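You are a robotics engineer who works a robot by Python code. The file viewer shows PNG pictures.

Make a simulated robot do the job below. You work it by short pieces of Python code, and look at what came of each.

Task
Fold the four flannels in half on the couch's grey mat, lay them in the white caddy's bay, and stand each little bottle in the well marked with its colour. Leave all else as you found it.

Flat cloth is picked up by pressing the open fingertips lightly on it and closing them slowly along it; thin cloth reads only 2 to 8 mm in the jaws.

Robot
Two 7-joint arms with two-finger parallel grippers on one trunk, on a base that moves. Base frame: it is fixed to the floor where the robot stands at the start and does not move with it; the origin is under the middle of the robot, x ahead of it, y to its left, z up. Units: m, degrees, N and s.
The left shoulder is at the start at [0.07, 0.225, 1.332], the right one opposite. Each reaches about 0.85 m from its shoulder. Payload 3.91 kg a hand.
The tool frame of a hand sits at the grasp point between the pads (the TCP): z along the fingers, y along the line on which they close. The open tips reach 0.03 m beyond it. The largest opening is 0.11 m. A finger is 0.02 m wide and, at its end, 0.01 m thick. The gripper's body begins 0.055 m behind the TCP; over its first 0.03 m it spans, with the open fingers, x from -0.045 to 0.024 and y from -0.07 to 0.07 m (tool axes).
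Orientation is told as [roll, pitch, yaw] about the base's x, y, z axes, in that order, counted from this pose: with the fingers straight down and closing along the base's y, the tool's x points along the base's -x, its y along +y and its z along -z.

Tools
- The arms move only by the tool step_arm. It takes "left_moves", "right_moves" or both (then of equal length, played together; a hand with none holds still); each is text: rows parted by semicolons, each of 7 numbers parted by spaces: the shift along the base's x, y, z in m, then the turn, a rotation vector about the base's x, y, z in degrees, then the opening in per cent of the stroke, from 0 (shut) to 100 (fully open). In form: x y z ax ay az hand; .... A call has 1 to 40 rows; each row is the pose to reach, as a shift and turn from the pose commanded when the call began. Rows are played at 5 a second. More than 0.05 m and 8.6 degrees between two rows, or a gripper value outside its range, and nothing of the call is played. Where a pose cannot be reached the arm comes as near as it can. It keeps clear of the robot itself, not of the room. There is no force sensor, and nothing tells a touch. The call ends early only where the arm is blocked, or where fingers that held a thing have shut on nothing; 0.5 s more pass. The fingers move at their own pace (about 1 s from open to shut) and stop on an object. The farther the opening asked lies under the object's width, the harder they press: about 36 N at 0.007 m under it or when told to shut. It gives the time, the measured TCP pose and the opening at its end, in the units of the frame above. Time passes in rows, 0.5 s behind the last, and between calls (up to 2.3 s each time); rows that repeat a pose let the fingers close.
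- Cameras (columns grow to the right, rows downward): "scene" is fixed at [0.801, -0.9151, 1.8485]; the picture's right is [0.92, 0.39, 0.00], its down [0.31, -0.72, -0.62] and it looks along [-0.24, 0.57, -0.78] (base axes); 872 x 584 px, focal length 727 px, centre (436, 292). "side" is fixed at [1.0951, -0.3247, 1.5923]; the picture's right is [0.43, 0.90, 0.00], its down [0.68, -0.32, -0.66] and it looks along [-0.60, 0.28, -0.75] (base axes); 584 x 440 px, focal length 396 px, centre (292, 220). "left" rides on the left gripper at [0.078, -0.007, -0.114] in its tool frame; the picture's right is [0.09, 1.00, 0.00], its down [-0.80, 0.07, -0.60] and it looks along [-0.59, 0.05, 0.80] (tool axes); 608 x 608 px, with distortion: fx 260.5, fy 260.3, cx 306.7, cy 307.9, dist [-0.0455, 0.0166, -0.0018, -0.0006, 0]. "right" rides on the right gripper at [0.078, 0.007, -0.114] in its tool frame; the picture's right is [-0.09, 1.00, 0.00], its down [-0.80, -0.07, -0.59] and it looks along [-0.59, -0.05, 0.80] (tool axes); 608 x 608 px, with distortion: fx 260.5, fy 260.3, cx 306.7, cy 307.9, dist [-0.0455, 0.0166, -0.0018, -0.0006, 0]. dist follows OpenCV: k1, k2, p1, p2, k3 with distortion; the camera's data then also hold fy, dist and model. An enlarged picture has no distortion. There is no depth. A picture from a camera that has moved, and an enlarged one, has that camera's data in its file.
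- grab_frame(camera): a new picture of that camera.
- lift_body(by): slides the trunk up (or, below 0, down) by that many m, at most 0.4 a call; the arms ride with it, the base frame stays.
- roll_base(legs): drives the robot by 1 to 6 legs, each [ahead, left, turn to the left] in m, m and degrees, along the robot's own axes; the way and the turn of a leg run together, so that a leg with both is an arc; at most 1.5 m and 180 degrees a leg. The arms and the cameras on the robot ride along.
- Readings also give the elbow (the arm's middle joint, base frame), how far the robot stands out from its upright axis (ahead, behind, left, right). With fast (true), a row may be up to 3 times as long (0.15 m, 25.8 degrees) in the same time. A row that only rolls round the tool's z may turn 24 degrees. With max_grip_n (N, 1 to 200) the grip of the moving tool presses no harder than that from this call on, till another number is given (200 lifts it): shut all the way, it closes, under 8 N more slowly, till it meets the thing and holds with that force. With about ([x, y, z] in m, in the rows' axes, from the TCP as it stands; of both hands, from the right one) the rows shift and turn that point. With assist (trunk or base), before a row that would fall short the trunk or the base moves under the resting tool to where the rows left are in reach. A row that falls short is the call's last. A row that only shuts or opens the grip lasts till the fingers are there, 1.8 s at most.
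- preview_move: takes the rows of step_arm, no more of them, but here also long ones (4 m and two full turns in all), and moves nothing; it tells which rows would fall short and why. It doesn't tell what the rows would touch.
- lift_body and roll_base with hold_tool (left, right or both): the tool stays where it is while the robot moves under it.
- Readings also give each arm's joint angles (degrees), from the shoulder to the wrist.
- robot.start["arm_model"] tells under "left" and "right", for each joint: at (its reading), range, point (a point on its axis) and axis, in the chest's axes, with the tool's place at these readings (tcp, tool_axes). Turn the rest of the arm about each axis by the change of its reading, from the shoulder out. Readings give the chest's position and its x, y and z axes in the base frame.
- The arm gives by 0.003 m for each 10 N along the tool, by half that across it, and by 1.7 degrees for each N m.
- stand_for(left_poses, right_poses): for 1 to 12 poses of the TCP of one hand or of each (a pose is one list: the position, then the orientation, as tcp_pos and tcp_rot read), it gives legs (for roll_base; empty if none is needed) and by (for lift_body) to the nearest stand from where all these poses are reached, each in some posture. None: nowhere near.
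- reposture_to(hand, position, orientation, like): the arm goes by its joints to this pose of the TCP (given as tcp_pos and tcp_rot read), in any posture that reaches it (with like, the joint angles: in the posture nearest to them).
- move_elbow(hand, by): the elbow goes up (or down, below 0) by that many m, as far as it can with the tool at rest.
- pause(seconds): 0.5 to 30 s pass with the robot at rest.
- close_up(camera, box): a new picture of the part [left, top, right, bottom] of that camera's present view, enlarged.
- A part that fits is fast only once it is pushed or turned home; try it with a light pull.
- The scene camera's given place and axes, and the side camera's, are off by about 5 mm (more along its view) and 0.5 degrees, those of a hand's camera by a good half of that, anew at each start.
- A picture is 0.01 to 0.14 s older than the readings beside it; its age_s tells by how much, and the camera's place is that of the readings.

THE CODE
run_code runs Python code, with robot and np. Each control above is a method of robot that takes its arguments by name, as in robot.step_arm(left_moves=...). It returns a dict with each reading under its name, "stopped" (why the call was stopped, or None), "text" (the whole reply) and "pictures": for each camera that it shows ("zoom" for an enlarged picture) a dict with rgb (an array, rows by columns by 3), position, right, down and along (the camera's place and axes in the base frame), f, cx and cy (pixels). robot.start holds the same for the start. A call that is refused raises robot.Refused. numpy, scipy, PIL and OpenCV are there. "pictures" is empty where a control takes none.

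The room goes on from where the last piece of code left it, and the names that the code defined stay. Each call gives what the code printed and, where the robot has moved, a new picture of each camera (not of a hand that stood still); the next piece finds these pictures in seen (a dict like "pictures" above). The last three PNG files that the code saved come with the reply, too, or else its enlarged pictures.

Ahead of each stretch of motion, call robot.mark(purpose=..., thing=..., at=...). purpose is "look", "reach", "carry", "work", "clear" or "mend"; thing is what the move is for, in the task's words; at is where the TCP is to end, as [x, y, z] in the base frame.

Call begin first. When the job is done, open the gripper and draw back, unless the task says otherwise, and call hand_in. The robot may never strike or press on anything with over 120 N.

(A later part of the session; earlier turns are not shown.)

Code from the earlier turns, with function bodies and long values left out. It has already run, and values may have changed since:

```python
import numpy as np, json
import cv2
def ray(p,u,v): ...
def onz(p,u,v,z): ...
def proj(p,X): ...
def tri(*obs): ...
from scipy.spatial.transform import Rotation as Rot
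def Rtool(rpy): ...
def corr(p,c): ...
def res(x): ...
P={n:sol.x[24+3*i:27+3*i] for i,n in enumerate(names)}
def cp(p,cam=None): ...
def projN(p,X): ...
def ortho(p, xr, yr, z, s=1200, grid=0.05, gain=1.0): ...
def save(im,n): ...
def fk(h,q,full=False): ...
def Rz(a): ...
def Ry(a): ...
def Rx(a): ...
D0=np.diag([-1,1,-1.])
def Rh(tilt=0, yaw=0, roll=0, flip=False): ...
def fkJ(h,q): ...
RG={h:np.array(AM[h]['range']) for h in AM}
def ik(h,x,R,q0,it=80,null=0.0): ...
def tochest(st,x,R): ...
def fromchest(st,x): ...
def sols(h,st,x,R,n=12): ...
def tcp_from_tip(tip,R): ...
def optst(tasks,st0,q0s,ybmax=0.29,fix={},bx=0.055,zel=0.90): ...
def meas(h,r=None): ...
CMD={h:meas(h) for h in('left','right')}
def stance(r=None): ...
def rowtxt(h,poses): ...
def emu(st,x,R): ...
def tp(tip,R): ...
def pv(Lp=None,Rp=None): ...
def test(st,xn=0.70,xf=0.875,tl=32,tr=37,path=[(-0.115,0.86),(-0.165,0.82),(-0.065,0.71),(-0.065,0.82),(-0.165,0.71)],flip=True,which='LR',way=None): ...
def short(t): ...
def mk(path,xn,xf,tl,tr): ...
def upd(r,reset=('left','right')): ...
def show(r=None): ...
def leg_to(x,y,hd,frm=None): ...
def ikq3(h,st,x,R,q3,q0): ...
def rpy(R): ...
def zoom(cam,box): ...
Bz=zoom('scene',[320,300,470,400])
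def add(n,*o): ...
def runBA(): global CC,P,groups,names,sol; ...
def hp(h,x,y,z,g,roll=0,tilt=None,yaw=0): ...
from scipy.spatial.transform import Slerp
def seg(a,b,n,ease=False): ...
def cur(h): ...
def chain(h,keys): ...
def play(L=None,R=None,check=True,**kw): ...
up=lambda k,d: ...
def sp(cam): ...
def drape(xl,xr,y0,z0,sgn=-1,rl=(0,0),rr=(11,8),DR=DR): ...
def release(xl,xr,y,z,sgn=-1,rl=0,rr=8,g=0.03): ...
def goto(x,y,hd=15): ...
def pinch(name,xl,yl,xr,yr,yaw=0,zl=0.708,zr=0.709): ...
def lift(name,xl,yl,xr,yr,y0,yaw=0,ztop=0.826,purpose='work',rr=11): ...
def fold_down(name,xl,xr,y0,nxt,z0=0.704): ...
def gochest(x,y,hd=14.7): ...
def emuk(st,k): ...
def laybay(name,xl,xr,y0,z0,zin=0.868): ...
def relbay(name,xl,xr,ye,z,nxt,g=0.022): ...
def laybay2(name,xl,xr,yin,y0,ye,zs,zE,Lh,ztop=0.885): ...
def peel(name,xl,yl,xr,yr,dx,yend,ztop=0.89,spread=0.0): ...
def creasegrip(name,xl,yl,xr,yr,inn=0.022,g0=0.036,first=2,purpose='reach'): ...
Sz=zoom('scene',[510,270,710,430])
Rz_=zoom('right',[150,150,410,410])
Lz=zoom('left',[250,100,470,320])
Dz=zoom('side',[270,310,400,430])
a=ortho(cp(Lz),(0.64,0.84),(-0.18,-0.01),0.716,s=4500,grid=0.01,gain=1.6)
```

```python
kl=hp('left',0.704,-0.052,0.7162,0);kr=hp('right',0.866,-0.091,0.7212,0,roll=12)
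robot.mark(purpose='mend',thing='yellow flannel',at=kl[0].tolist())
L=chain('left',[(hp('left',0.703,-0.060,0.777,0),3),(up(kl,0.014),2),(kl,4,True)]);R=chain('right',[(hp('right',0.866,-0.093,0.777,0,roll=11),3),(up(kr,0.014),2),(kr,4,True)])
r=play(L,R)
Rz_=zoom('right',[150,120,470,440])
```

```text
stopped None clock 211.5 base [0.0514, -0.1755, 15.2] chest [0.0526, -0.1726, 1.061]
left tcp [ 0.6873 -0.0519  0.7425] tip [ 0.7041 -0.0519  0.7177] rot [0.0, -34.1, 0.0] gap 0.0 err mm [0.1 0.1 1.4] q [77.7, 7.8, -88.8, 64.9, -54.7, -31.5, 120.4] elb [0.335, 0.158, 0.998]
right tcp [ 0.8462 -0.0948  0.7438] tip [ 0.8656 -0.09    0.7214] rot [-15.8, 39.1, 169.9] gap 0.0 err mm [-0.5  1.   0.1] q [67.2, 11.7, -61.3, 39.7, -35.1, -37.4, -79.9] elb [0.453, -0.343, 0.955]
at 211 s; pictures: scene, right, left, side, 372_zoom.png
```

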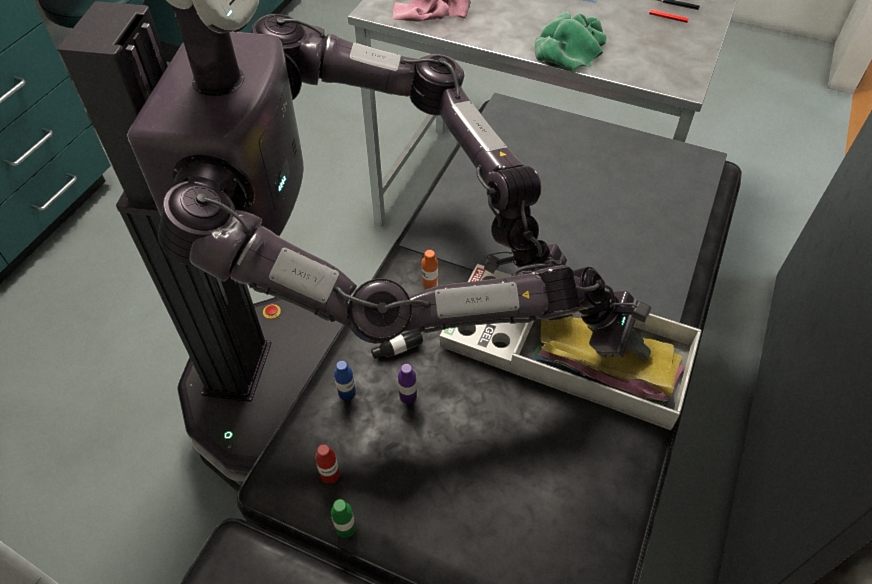

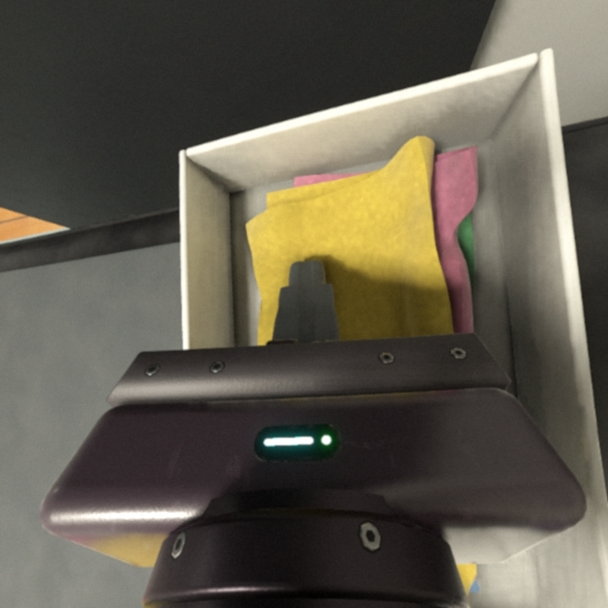

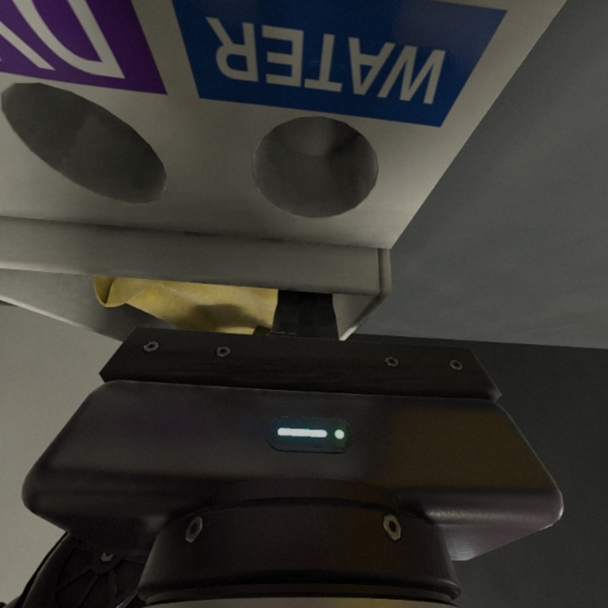

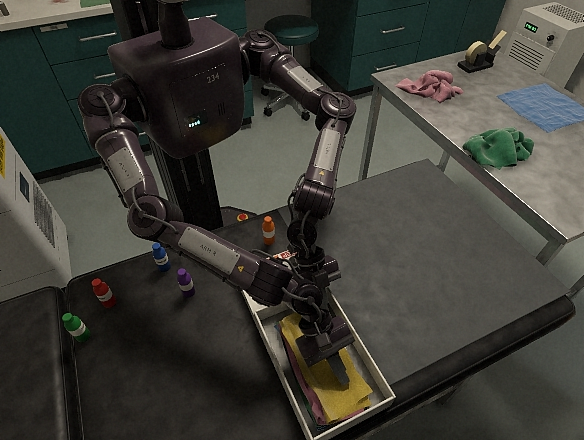

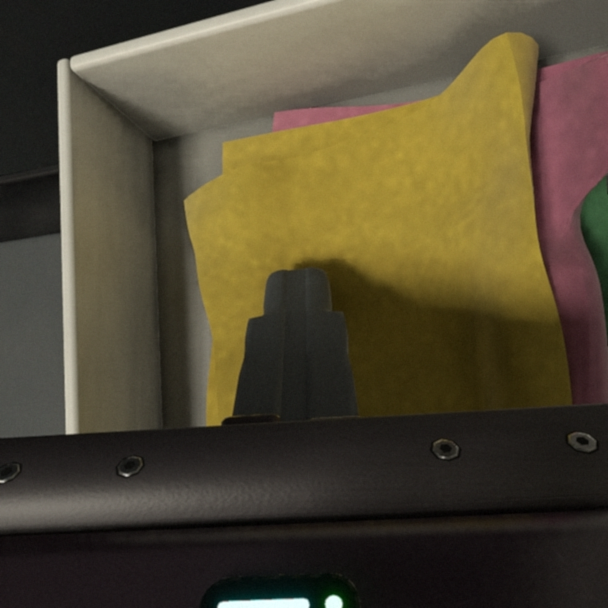

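```python
zr=0.7203
L=chain('left',[(hp('left',0.704,-0.052,0.7155,0),1),(hp('left',0.698,-0.052,0.7155,0),7),(hp('left',0.699,-0.052,0.731,0),1),(hp('left',0.70,-0.062,0.775,0.008),2),(hp('left',0.675,-0.12,0.825,0.03),3)])
R=chain('right',[(hp('right',0.866,-0.091,zr,0,roll=12),1),(hp('right',0.880,-0.103,zr+0.0005,0,roll=12),7),(hp('right',0.880,-0.103,0.736,0,roll=12),1),(hp('right',0.877,-0.108,0.778,0.008,roll=9),2),(hp('right',0.858,-0.14,0.825,0.03,roll=3),3)])
robot.mark(purpose='mend',thing='yellow flannel',at=R[7][0].tolist())
r=play(L,R)
Sz=zoom('scene',[510,270,710,430]);Rz_=zoom('right',[150,150,410,410]);Lz=zoom('left',[210,100,450,340])
```

```text
stopped None clock 214.8 base [0.0514, -0.1755, 15.2] chest [0.0537, -0.1727, 1.0593]
left tcp [ 0.659  -0.1199  0.8495] tip [ 0.6758 -0.1198  0.8246] rot [0.1, -34.0, 0.0] gap 0.0295 err mm [ 0.8  0.1 -0.4] q [86.1, 0.4, -80.2, 69.3, -74.5, -33.8, 135.7] elb [0.351, 0.122, 1.043]
right tcp [ 0.8387 -0.1411  0.8477] tip [ 0.858  -0.1398  0.8248] rot [-4.1, 40.0, 177.6] gap 0.0301 err mm [-0.   0.1 -0.2] q [74.5, 18.5, -56.1, 51.4, -57.0, -49.4, -73.0] elb [0.467, -0.376, 0.9929]
at 215 s; pictures: scene, right, left, side, 376_zoom.png, 377_zoom.png, 378_zoom.png
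```

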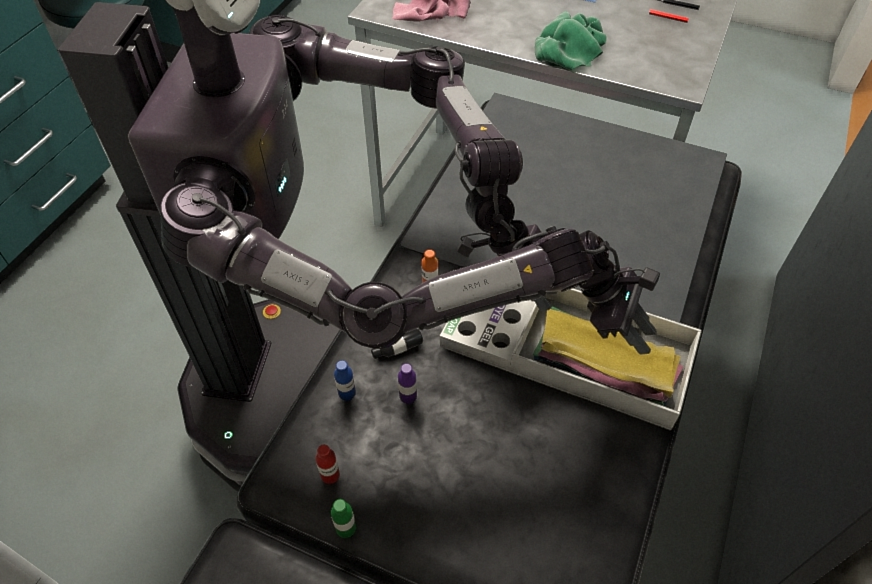

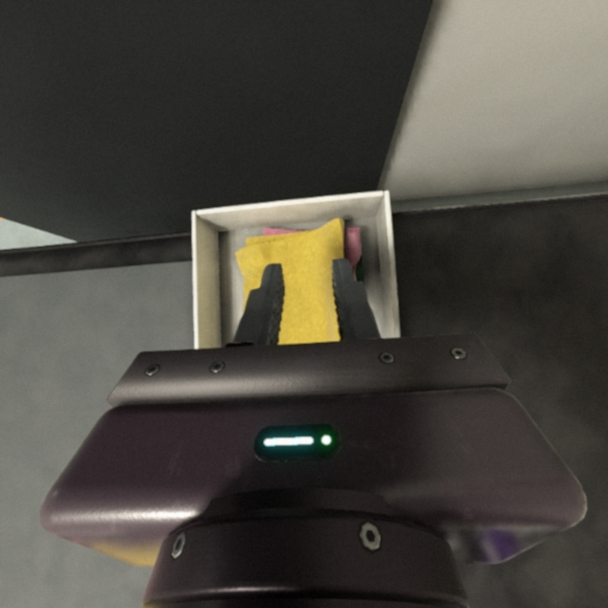

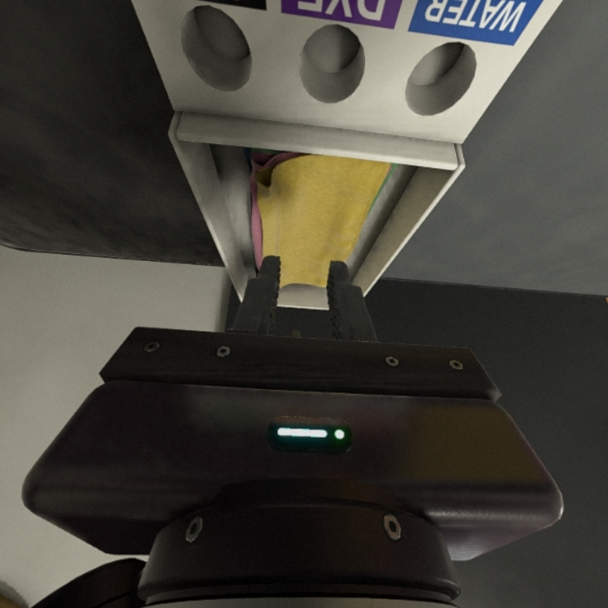

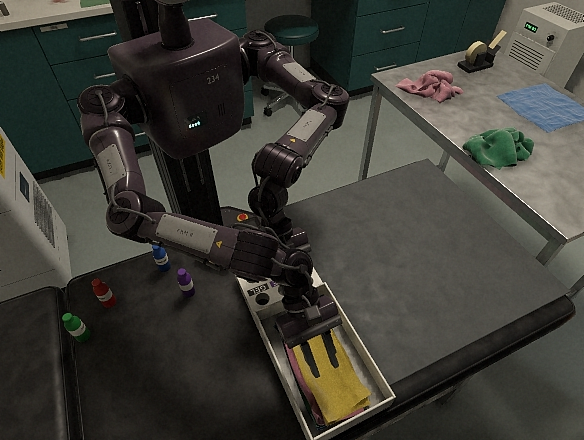

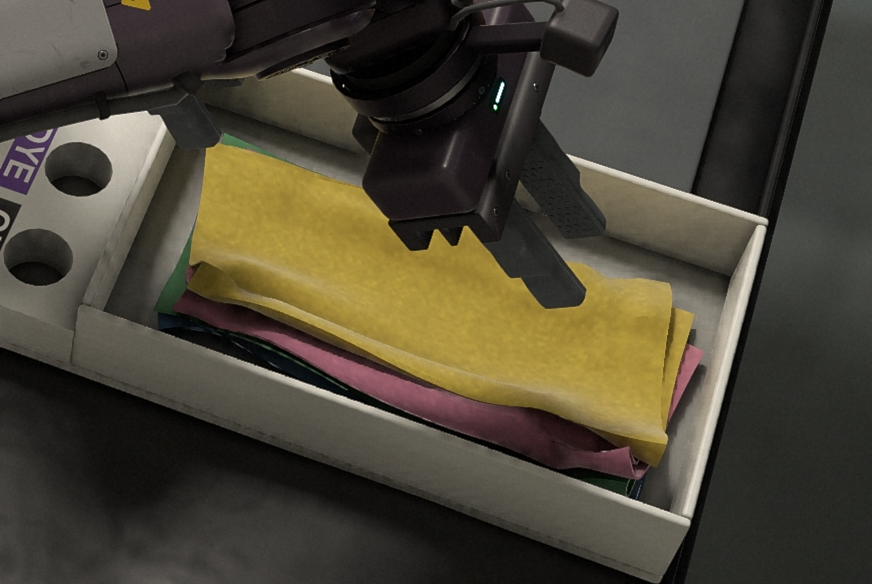

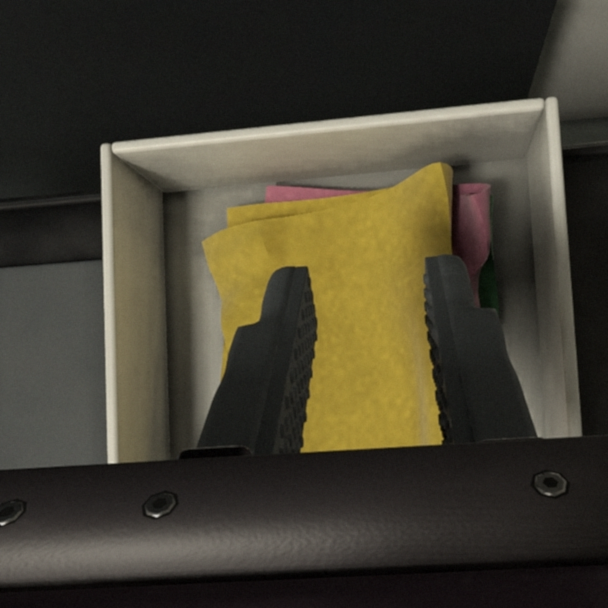

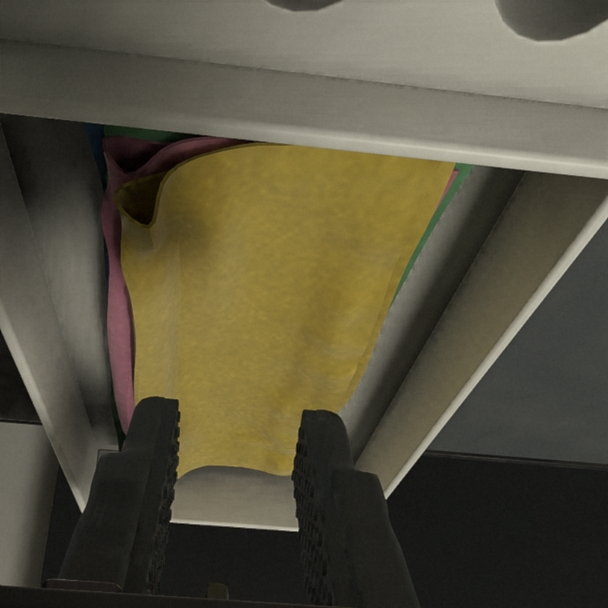

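```python
Dz=zoom('side',[290,345,390,430]);save(np.clip(Dz['rgb']*1.6,0,255).astype('u1'),'c.png')
u=tri((cp(Rz_),202,242),(cp(Sz),671,283));l=tri((cp(Rz_),227,208),(cp(Sz),695,315));print(u,l,np.linalg.norm(u[0]-l[0]))
print('loop',tri((cp(Rz_),441,163),(cp(Sz),667,437)))
print('near',onz(cp(Sz),207,148,0.714),onz(cp(Sz),222,145,0.714), tri((cp(Sz),200,262),(cp(Lz),150,226)))
```

```text
(array([ 0.9117, -0.0466,  0.7089]), [0.0001, 0.0001]) (array([ 0.9276, -0.0598,  0.7074]), [0.0004, 0.0004]) 0.02071494566354636
loop (array([ 0.9244, -0.1639,  0.7461]), [0.0003, 0.0003])
near [ 0.6665 -0.0607  0.714 ] [ 0.6732 -0.0557  0.714 ] (array([ 0.6894, -0.1517,  0.7444]), [0.0015, 0.0015])
at 215 s; pictures: c.png
```

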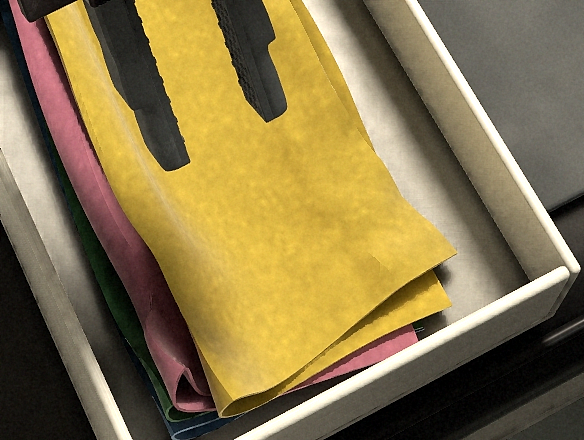

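```python
Lw=zoom('left',[150,0,500,150])
im=ortho(cp(Lw),(0.575,0.655),(-0.21,-0.02),0.7337,s=5000,grid=0,gain=1.3)
for n in('wWATER','wDYE','wGEL'):
    c=P[n];cv2.circle(im,(int((-0.02-c[1])*5000),int((0.655-c[0])*5000)),int(0.018*5000),(255,0,0),1)
save(im,'a.png')
B1=zoom('scene',[300,340,440,420]);save(np.clip(B1['rgb']*1.8,0,255).astype('u1'),'b.png')
save(np.clip(Bz['rgb']*2.0,0,255).astype('u1'),'c.png')
```

```text
at 215 s; pictures: a.png, b.png, c.png
```

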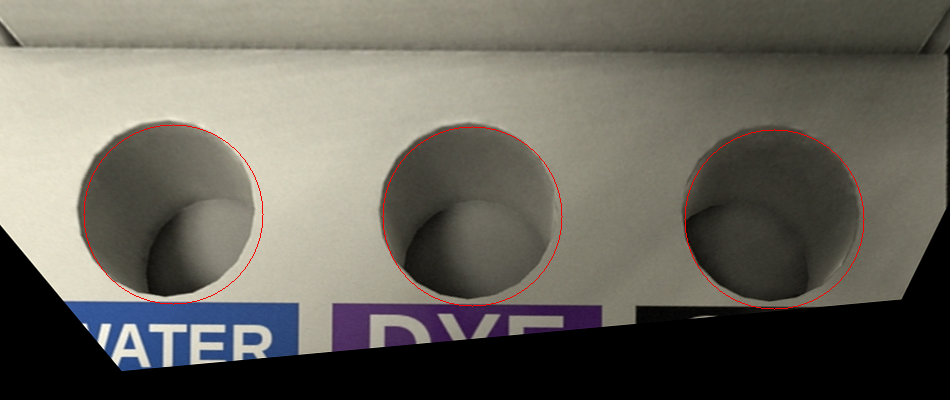

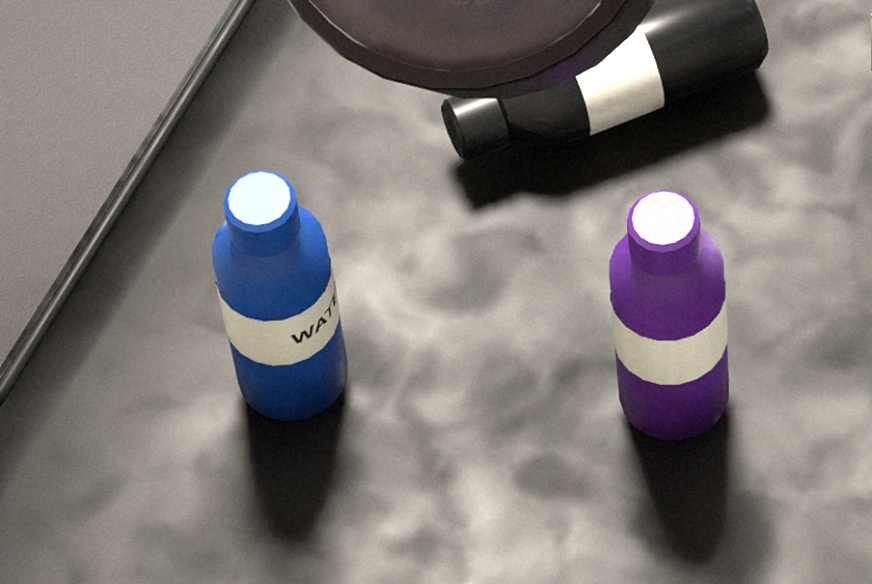

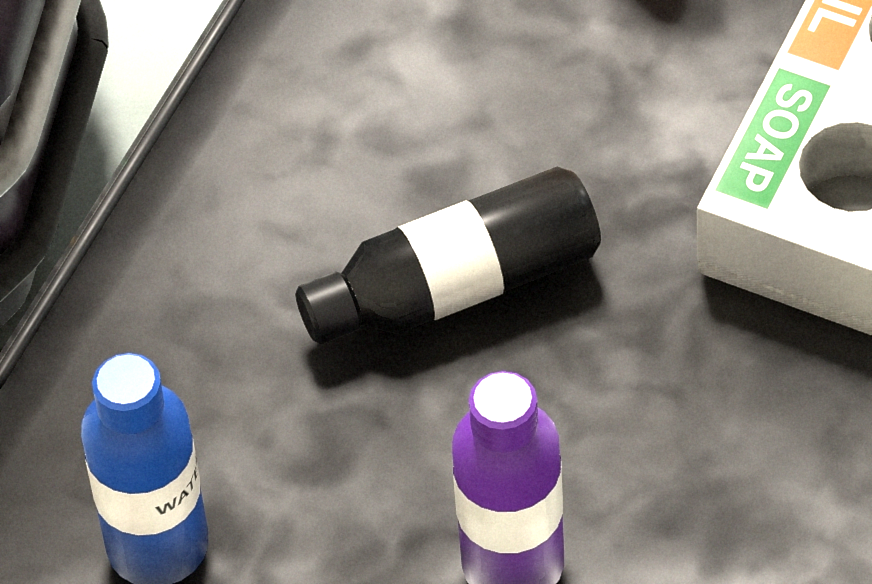

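```python
def circ(p,c,r,ax=(0,0,1),n=48):
    ax=np.array(ax,float);ax/=np.linalg.norm(ax);e1=np.cross(ax,[0.3,0.5,0.81]);e1/=np.linalg.norm(e1);e2=np.cross(ax,e1)
    t=np.linspace(0,2*np.pi,n);X=np.array(c)+r*(np.outer(np.cos(t),e1)+np.outer(np.sin(t),e2))
    u,v=projN(p,X);return np.stack([u,v],1)
def drawc(im,p,c,r,ax=(0,0,1),col=(255,255,0)):
    cv2.polylines(im,[np.round(circ(p,c,r,ax)*16).astype('i4')],True,col,1,cv2.LINE_AA,4)
p=cp(B1)
for n,w in(('purple',727-611),('blue',None)):
    X=P[n]+[0,0,-0.045];d=(X-p['position'])@p['along'];print(n,d,p['f'],(w or 0)*d/p['f'])
im=np.clip(B1['rgb']*1.8,0,255).astype('u1').copy()
for n in('purple','blue'):
    c=P[n]
    drawc(im,p,c,0.0088);drawc(im,p,c+[0,0,-0.002],0.0102)
    for z in(0.7015,0.735,0.756): drawc(im,p,[c[0],c[1],z],0.0158)
save(im,'a.png')
p=cp(Bz)
b0=onz(p,585,210,0.7155);b1=onz(p,306,314,0.7155);print(b0,b1,np.linalg.norm(b0-b1))
e1,e2=onz(p,470,200,0.7155),onz(p,503,292,0.7155);print('width',np.linalg.norm(np.array([470-503,200-292]))*((b0-p['position'])@p['along'])/p['f'])
im=np.clip(Bz['rgb']*2.0,0,255).astype('u1').copy();ax=(b1-b0)/np.linalg.norm(b1-b0)
for s,r_ in((0.002,0.0158),(0.035,0.0158),(0.055,0.0158),(0.066,0.0158),(0.079,0.0102),(0.093,0.0095)): drawc(im,p,b0+ax*s,r_,ax)
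save(im,'b.png')
```

```text
purple 1.2747318550092819 4528.2 0.03265511575925902
blue 1.279187076155406 4528.2 0.0
[ 0.4647 -0.2124  0.7155] [ 0.3989 -0.2841  0.7155] 0.09727121542946297
width 0.031789216256718794
at 215 s; pictures: a.png, b.png
```

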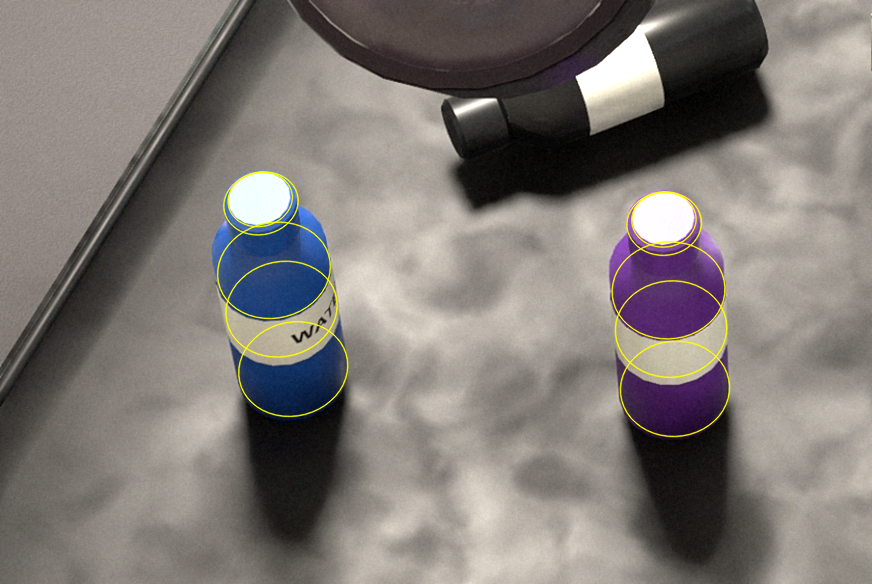

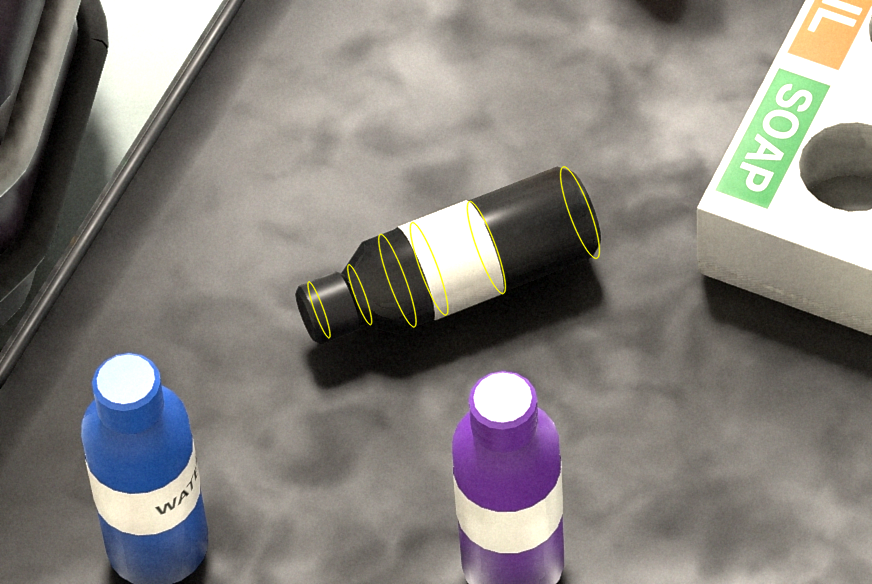

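```python
ZC=0.697
def Rb_(az,tilt,flip,spin=0): return Rz(az)@Ry(-tilt)@(Rz(180) if flip else np.eye(3))@D0@Rz(spin)
def bp(xy,zbase,R,s=0.056,ext=0.011):
    # bottle upright, base at zbase; grasp point s above base lies ext short of the finger tips
    G=np.array([xy[0],xy[1],zbase+s]);return G+R[:,2]*(ext-0.03)
WELL={'blue':P['wWATER'],'purple':P['wDYE'],'black':P['wGEL'],'red':P['wPREP'],'orange':P['wOIL'],'green':P['wSOAP']}
azb=np.degrees(np.arctan2(-ax[1],-ax[0]));print('azb',azb)
Gb=b0+ax*0.054;Gb[2]=ZC+0.016
for h in RG: RG[h][1,0]=-10
def best(st,x,R):
    s=sols('right',st,x,R,6);return 'none' if not s else '%d %s e%s'%(s[0][0],np.round(s[0][1]).astype(int).tolist(),np.round(s[0][2][3],2))
for st in [(0.053,-0.173,15,1.25),(0.053,-0.173,15,1.32)]:
    print(st)
    for n,az,t,fl in [('blue',-20,12,1),('blue',0,12,0),('purple',0,12,1),('red',-30,12,1),('red',0,12,0),('green',-30,12,1),('green',0,12,0),('orange',30,12,1),('orange',30,12,0)]:
        R=Rb_(az,t,fl);print(' ',n,az,fl,best(st,bp(P[n],ZC,R),R))
    for n,az,t,fl in [('blue',20,12,1),('blue',20,12,0),('black',20,45,1),('black',20,45,0),('red',20,12,0)]:
        R=Rb_(az,t,fl);print('  well',n,az,fl,best(st,bp(WELL[n],0.703,R),R),'| high',best(st,bp(WELL[n],0.80,R),R))
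    for fl in(0,1):
        R=Rb_(azb,45,fl);print('  lying',fl,best(st,Gb+R[:,2]*(0.01-0.03),R))
```

```text
azb 47.49492965181469
(0.053, -0.173, 15, 1.25)
  blue -20 1 21 [-32, 40, -3, 123, -57, -66, -61] e[ 0.12 -0.58  1.05]
  blue 0 0 19 [-4, 73, -45, 125, -42, -48, 124] e[ 0.25 -0.64  1.15]
  purple 0 1 30 [48, 63, -85, 109, -54, -37, -42] e[ 0.35 -0.59  1.15]
  red -30 1 29 [6, 91, -58, 114, -34, -28, -32] e[ 0.26 -0.66  1.24]
  red 0 0 30 [9, 94, -65, 114, -24, -21, 114] e[ 0.26 -0.66  1.26]
  green -30 1 46 [14, 89, -59, 98, -38, -16, -41] e[ 0.27 -0.66  1.23]
  green 0 0 46 [5, 92, -53, 97, -30, -8, 108] e[ 0.26 -0.66  1.24]
  orange 30 1 20 [8, 10, -38, 96, -58, -80, -98] e[ 0.24 -0.4   0.96]
  orange 30 0 20 [8, 10, -38, 96, -58, -80, 82] e[ 0.24 -0.4   0.96]
  well blue 20 1 19 [59, 9, -78, 53, -63, -33, -64] e[ 0.43 -0.33  1.1 ] | high 15 [82, 12, -100, 69, -68, -13, -39] e[ 0.47 -0.34  1.2 ]
  well blue 20 0 14 [39, 5, -40, 56, -56, -64, 84] e[ 0.37 -0.33  1.03] | high 3 [25, -7, -26, 80, 13, -93, 9] e[ 0.3  -0.29  0.99]
  well black 20 1 49 [29, 44, -73, 95, 4, -46, -109] e[ 0.34 -0.53  1.05] | high 34 [45, 52, -78, 110, -17, -53, -86] e[ 0.37 -0.55  1.11]
  well black 20 0 49 [17, 39, -57, 95, 6, -45, 57] e[ 0.3  -0.52  1.02] | high 33 [20, 45, -50, 110, -12, -56, 70] e[ 0.31 -0.54  1.05]
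  well red 20 0 15 [39, 10, -53, 70, -69, -60, 110] e[ 0.37 -0.36  1.03] | high 8 [18, -1, -38, 92, 28, -98, 5] e[ 0.27 -0.32  0.97]
  lying 0 35 [1, 63, -71, 109, 17, -17, 44] e[ 0.25 -0.62  1.1 ]
  lying 1 35 [11, 64, -83, 108, 21, -18, -133] e[ 0.27 -0.61  1.11]
(0.053, -0.173, 15, 1.32)
  blue -20 1 32 [-4, 61, -50, 111, -33, -53, -50] e[ 0.24 -0.62  1.16]
  blue 0 0 32 [-27, 52, -23, 112, -28, -52, 90] e[ 0.17 -0.61  1.14]
  purple 0 1 44 [47, 57, -95, 98, -40, -35, -48] e[ 0.36 -0.57  1.2 ]
  red -30 1 42 [-9, 77, -44, 102, -30, -31, -44] e[ 0.25 -0.65  1.24]
  red 0 0 42 [-6, 81, -52, 101, -21, -22, 106] e[ 0.26 -0.65  1.26]
  green -30 1 50 [7, 77, -54, 86, -34, -18, -49] e[ 0.27 -0.64  1.24]
  green 0 0 55 [3, 79, -52, 85, -28, -9, 100] e[ 0.27 -0.65  1.25]
  orange 30 1 30 [34, 20, -77, 84, -52, -54, -71] e[ 0.36 -0.41  1.09]
  orange 30 0 27 [16, 17, -56, 86, -41, -66, 81] e[ 0.28 -0.42  1.05]
  well blue 20 1 13 [47, 3, -63, 40, -48, -43, -90] e[ 0.39 -0.31  1.12] | high 18 [67, 10, -88, 58, -65, -25, -53] e[ 0.45 -0.33  1.21]
  well blue 20 0 12 [40, 3, -49, 44, -41, -53, 75] e[ 0.37 -0.32  1.1 ] | high 14 [49, 8, -54, 57, -69, -52, 105] e[ 0.41 -0.34  1.14]
  well black 20 1 47 [36, 37, -89, 81, 11, -39, -102] e[ 0.36 -0.49  1.12] | high 44 [47, 48, -91, 100, -2, -48, -91] e[ 0.38 -0.53  1.17]
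  well black 20 0 40 [13, 30, -55, 80, 11, -35, 50] e[ 0.28 -0.49  1.06] | high 44 [9, 36, -45, 100, 4, -48, 48] e[ 0.27 -0.51  1.07]
  well red 20 0 17 [30, 7, -50, 62, -43, -61, 82] e[ 0.34 -0.35  1.07] | high 9 [18, -1, -26, 81, -41, -85, 62] e[ 0.28 -0.33  1.04]
  lying 0 50 [-9, 50, -57, 93, 12, -9, 36] e[ 0.21 -0.59  1.12]
  lying 1 39 [10, 54, -84, 92, 22, -11, -132] e[ 0.27 -0.58  1.13]
at 215 s; pictures: none, as the robot has not moved
```

```python
robot.mark(purpose='clear',thing='flannels',at=(CMD['right'][0]+[0,0,0.24]).tolist())
r=upd(robot.lift_body(by=1.30-stance()[3]));show()
from scipy.interpolate import PchipInterpolator
def flow(h,keys,v=0.035,w=7.0,n=None,start=None,endslow=True):
    ks=[start or cur(h)]+list(keys)
    d=[max(np.linalg.norm(b[0]-a[0])/v,np.degrees(Rot.from_matrix(b[1]@a[1].T).magnitude())/w,1e-3) for a,b in zip(ks,ks[1:])]
    T=np.concatenate([[0],np.cumsum(d)]);N=n or int(np.ceil(T[-1]*1.2))+1
    u=np.arange(1,N+1)/N
    s=0.55*u+0.45*(3*u*u-2*u**3) if endslow else u
    pos=PchipInterpolator(T,np.array([k[0] for k in ks]));sl=Slerp(T,Rot.from_matrix([k[1] for k in ks]))
    ts=np.clip(s*T[-1],0,T[-1])
    return [(pos(t),sl(t).as_matrix(),float(np.interp(t,T,[k[2] for k in ks]))) for t in ts]
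def kb(xy,zbase,R,g): return (bp(xy,zbase,R),R,g)
TB=18
Rp=Rb_(-15,TB,1);Rw=Rb_(20,TB,1)
park=(tp([0.43,0.24,1.02],Rh(15)),Rh(15),0.03)
Rk=[(tp([0.62,-0.30,0.98],Rb_(-8,28,1)),Rb_(-8,28,1),0.05),kb(P['blue'],ZC+0.10,Rp,0.06)]
Rrows=flow('right',Rk);Lrows=flow('left',[(tp([0.58,0.08,1.06],Rh(27)),Rh(27),0.03),park],n=len(Rrows))
print(len(Rrows))
rest=[kb(P['blue'],ZC,Rp,0.06),kb(P['blue'],0.81,Rp,0.03),kb([0.5,-0.2],0.81,Rb_(5,TB,1),0.03),kb(WELL['blue'],0.77,Rw,0.03),kb(WELL['blue'],0.703,Rw,0.03),kb(WELL['blue'],0.79,Rw,0.03)]
print(pv(Lrows+[park]*len(rest),Rrows+rest))
```

```text
stopped None clock 218.7 base [0.0514, -0.1755, 15.2] chest [0.0552, -0.173, 1.3009]
left tcp [ 0.659  -0.1211  1.0897] tip [ 0.6758 -0.121   1.0648] rot [0.1, -34.0, 0.0] gap 0.0295 err mm [0. 0. 0.] q [86.5, 0.4, -81.0, 69.8, -74.2, -33.3, 136.3] elb [0.351, 0.123, 1.286]
right tcp [ 0.8395 -0.142   1.0871] tip [ 0.8588 -0.1407  1.0642] rot [-4.1, 40.0, 177.5] gap 0.0301 err mm [0. 0. 0.] q [73.4, 18.4, -54.5, 51.9, -56.4, -50.7, -74.4] elb [0.465, -0.377, 1.229]
21
every row is in reach
at 219 s; pictures: scene, right, left, side
```

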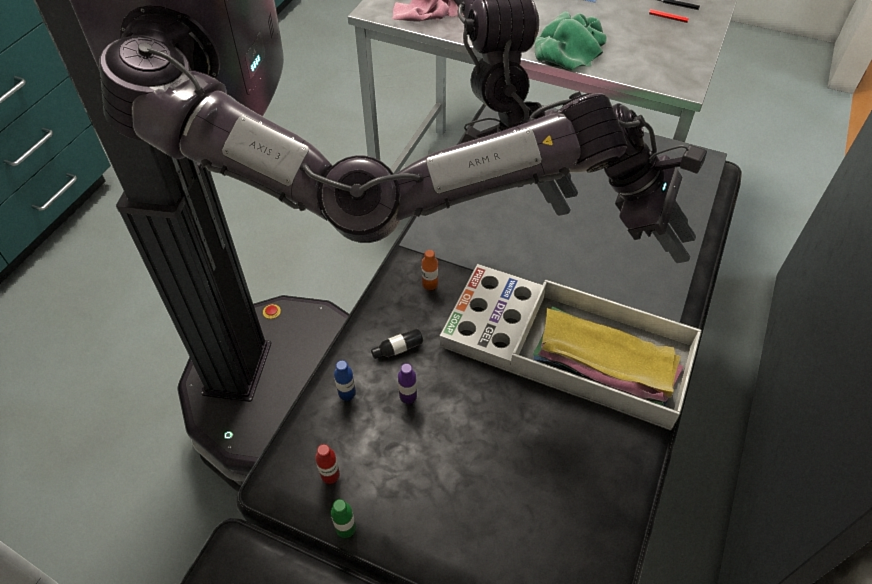

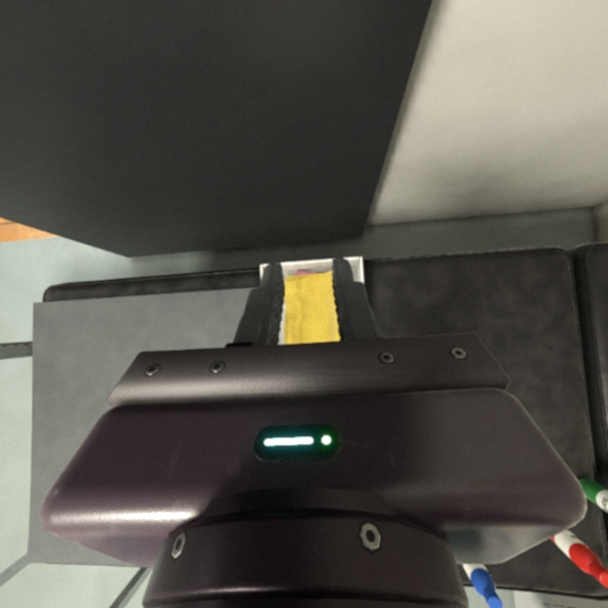

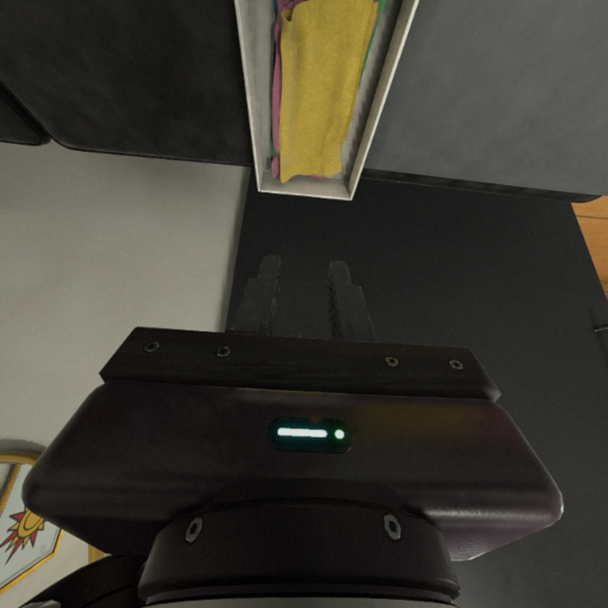

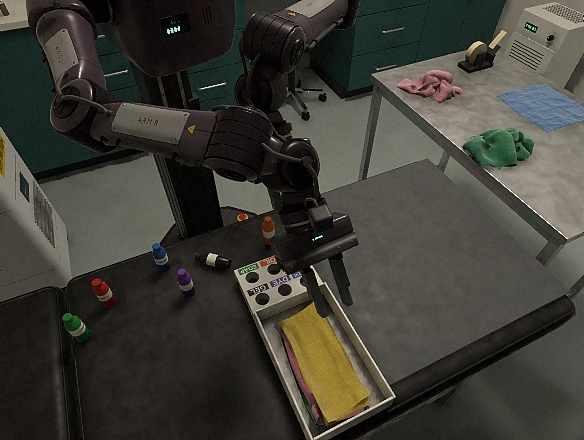

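```python
robot.mark(purpose='reach',thing='blue bottle',at=bp(P['blue'],ZC,Rp).tolist())
r=play(Lrows,Rrows)
def bottle_overlay(p,c,zb,im=None,gain=1.3,ax=(0,0,1.)):
    im=np.clip(p['rgb']*float(gain),0,255).astype('u1').copy() if im is None else im
    q=cp(p);ax=np.array(ax);b=np.array([c[0],c[1],zb])
    for s,r_ in((0.002,0.016),(0.0355,0.016),(0.058,0.016),(0.094,0.0105),(0.096,0.009)): drawc(im,q,b+ax*s,r_,ax)
    return im
Hz=zoom('right',[230,170,390,330])
save(bottle_overlay(Hz,P['blue'],ZC),'a.png')
```

```text
stopped None clock 223.6 base [0.0514, -0.1755, 15.2] chest [0.0516, -0.1725, 1.301]
left tcp [0.4219 0.2416 1.0498] tip [0.4296 0.2416 1.0208] rot [0.0, -14.9, 0.0] gap 0.0295 err mm [-0.3  1.6  0.8] q [92.5, 72.4, -91.5, 114.7, -77.0, -5.9, 116.7] elb [0.091, 0.361, 1.305]
right tcp [ 0.3812 -0.3665  0.8729] tip [ 0.3901 -0.3691  0.8444] rot [0.3, 18.0, 165.0] gap 0.061 err mm [-1.   0.9  1.8] q [59.9, 74.8, -107.7, 134.4, -53.0, -54.8, -13.5] elb [0.325, -0.626, 1.247]
at 224 s; pictures: scene, right, left, side, a.png
```

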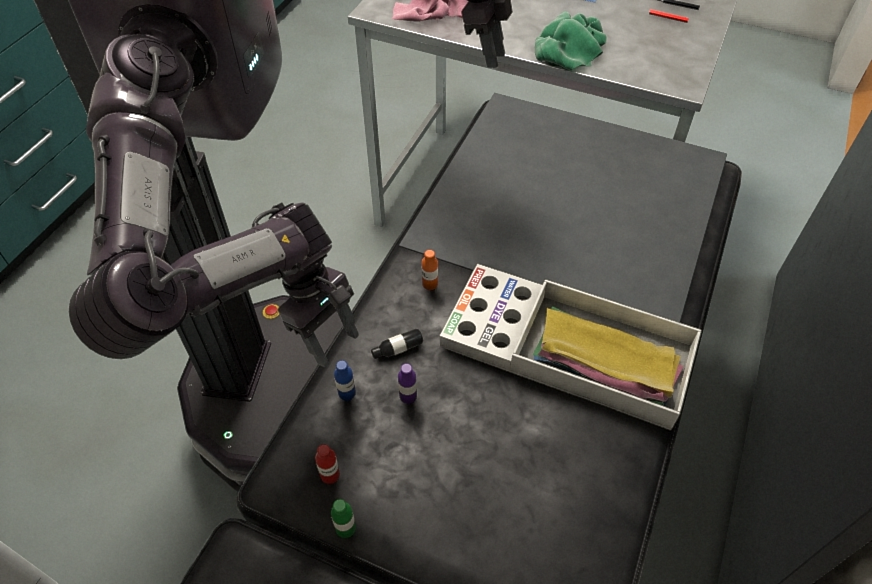

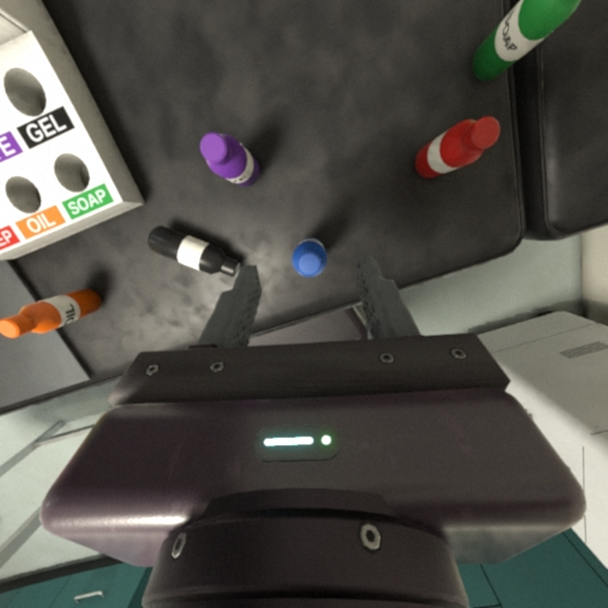

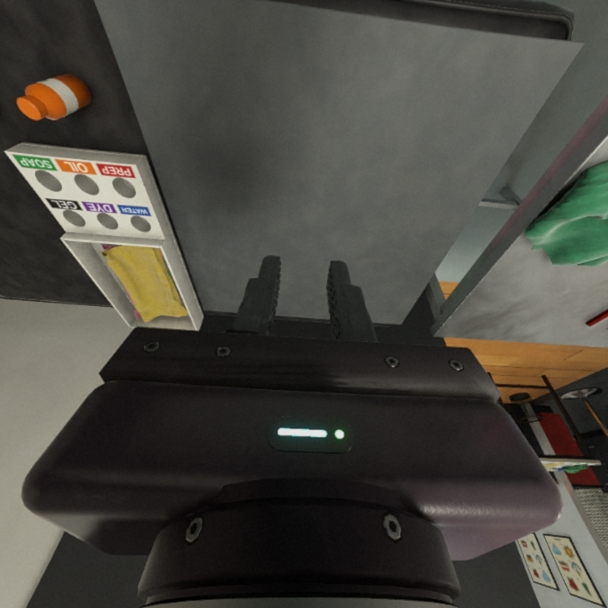

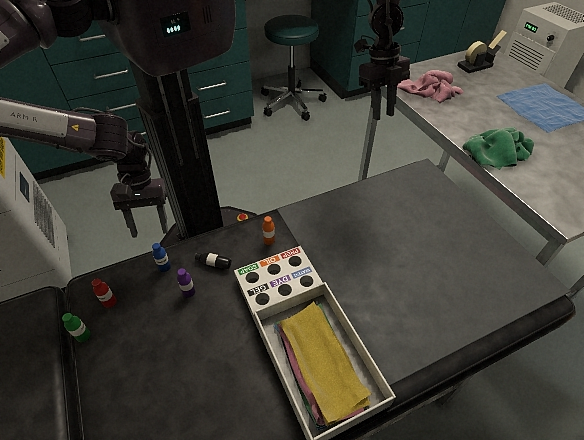

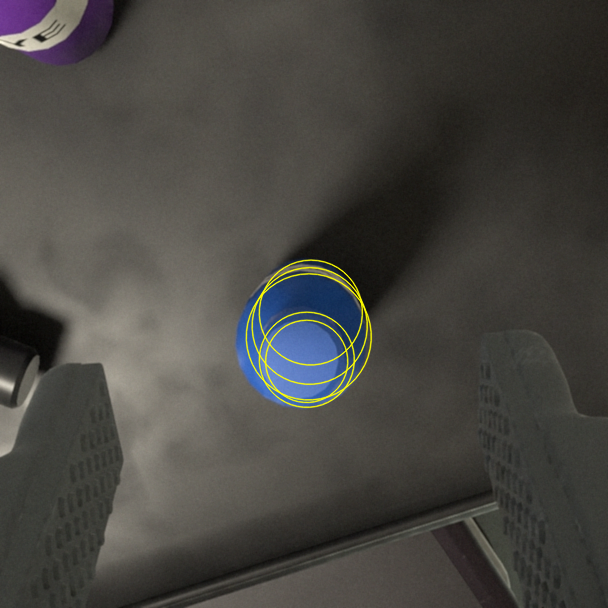

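```python
from scipy.ndimage import map_coordinates, gaussian_filter
from scipy.spatial import ConvexHull
from matplotlib.path import Path as MP
```

```text
Traceback (most recent call last):
  File "code88", line 4, in <module>
    from matplotlib.path import Path as MP
ModuleNotFoundError: No module named 'matplotlib'
at 224 s; pictures: none, as the robot has not moved
```

```python
from scipy.ndimage import map_coordinates, gaussian_filter
def resamp(poly,n=120):
    p=np.vstack([poly,poly[:1]]);d=np.concatenate([[0],np.cumsum(np.linalg.norm(np.diff(p,axis=0),axis=1))])
    t=np.linspace(0,d[-1],n,endpoint=False);return np.stack([np.interp(t,d,p[:,0]),np.interp(t,d,p[:,1])],1)
def hull(pts_): return cv2.convexHull(pts_.astype('f4'))[:,0].astype(float)
def sil(q,b,ax=(0,0,1.)):
    ax=np.array(ax,float)
    body=hull(np.vstack([circ(q,b+ax*s,r_,ax) for s,r_ in((0,0.0143),(0.002,0.0159),(0.067,0.0159),(0.079,0.0095))]))
    cap=hull(np.vstack([circ(q,b+ax*s,r_,ax) for s,r_ in((0.080,0.0104),(0.094,0.0104),(0.096,0.0088))]))
    out=[]
    for A,B in((body,cap),(cap,body)):
        s=resamp(A,120 if A is body else 60);t=np.roll(s,-1,0)-np.roll(s,1,0);n=np.stack([t[:,1],-t[:,0]],1);n/=np.linalg.norm(n,axis=1)[:,None]
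        keep=np.array([cv2.pointPolygonTest(B.astype('f4'),(float(a),float(c)),False)<0 for a,c in s])
        out.append((s[keep],n[keep]))
    return np.vstack([o[0] for o in out]),np.vstack([o[1] for o in out])
def escore(I,s,n,w=1.5):
    a=s+n*w;b=s-n*w
    d=np.stack([map_coordinates(I[...,k],[a[:,1]-.5,a[:,0]-.5],order=1,mode='nearest')-map_coordinates(I[...,k],[b[:,1]-.5,b[:,0]-.5],order=1,mode='nearest') for k in range(3)],1)
    return np.minimum(np.linalg.norm(d,axis=1),30).mean()
def gridfit(f,R=0.004):
    c=np.zeros(2)
    for step,m in((0.001,int(R/0.001)),(0.00025,4)):
        g=[(f(c+np.array([i,j])*step),i,j) for i in range(-m,m+1) for j in range(-m,m+1)]
        sc,i,j=max(g);c=c+np.array([i,j])*step
    return c,sc
def fitbottle(p,c,zb,R=0.004,name='a.png'):
    q=cp(p);I=gaussian_filter(p['rgb'].astype(float),(1,1,0));b=np.array([c[0],c[1],zb])
    d,sc=gridfit(lambda d:escore(I,*sil(q,b+[d[0],d[1],0])),R);b=b+[d[0],d[1],0]
    im=np.clip(p['rgb']*1.3,0,255).astype('u1').copy()
    for x,y in sil(q,b)[0]: cv2.circle(im,(int(x),int(y)),1,(255,255,0),-1)
    if name: save(im,name)
    print('bottle',b,'shift mm',d*1000,'score',round(sc,1));return b,im
Hz=zoom('right',[230,170,390,330]);print(Hz['position'],Hz['age_s'])
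bb,_=fitbottle(Hz,P['blue'],ZC)
```

```text
[ 0.4176 -0.3829  1.0042] 0.093
bottle [ 0.3879 -0.3672  0.697 ] shift mm [0.   1.75] score 27.0
at 224 s; pictures: a.png
```

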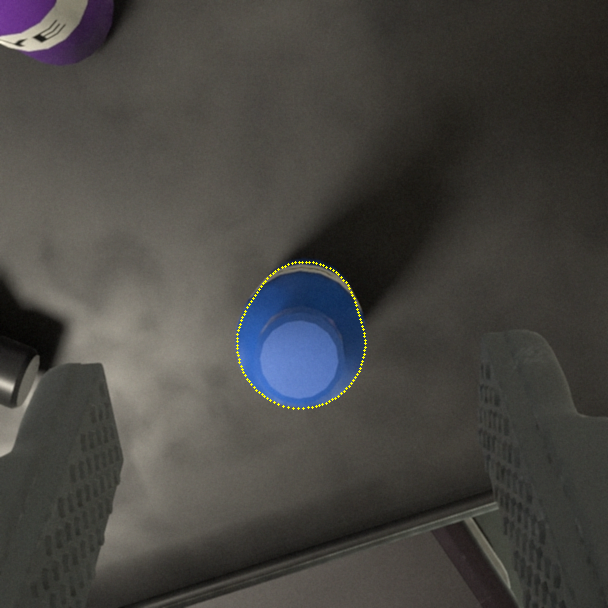

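```python
def grasp(name,b,R,g=0.055):
    k=kb(b,ZC,R,g);robot.mark(purpose='reach',thing=name,at=k[0].tolist())
    rows=flow('right',[kb(b,ZC+0.06,R,g),k],v=0.025)
    rows+=[(k[0],k[1],0.0)]
    r=play(None,rows,max_grip_n=12)
    return r
r=grasp('blue bottle',bb,Rp)
Hz=zoom('right',[210,170,410,370])
b2,_=fitbottle(Hz,bb,ZC,R=0.003)
```

```text
stopped None clock 227.8 base [0.0514, -0.1755, 15.2] chest [0.0514, -0.1723, 1.3014]
left tcp [0.4217 0.2416 1.05  ] tip [0.4295 0.2416 1.021 ] rot [0.0, -15.0, 0.0] gap 0.0295 err mm [-0.5  1.6  1. ] q [92.4, 72.4, -91.6, 114.7, -76.9, -5.9, 116.7] elb [0.091, 0.361, 1.306]
right tcp [ 0.3808 -0.3637  0.7735] tip [ 0.3897 -0.3664  0.745 ] rot [0.5, 18.1, 165.0] gap 0.031 err mm [-1.4  2.   2.4] q [53.0, 64.3, -117.8, 117.4, -23.9, -55.1, -31.3] elb [0.349, -0.598, 1.206]
bottle [ 0.3886 -0.3649  0.697 ] shift mm [0.75 2.25] score 20.1
at 228 s; pictures: scene, right, side, a.png
```

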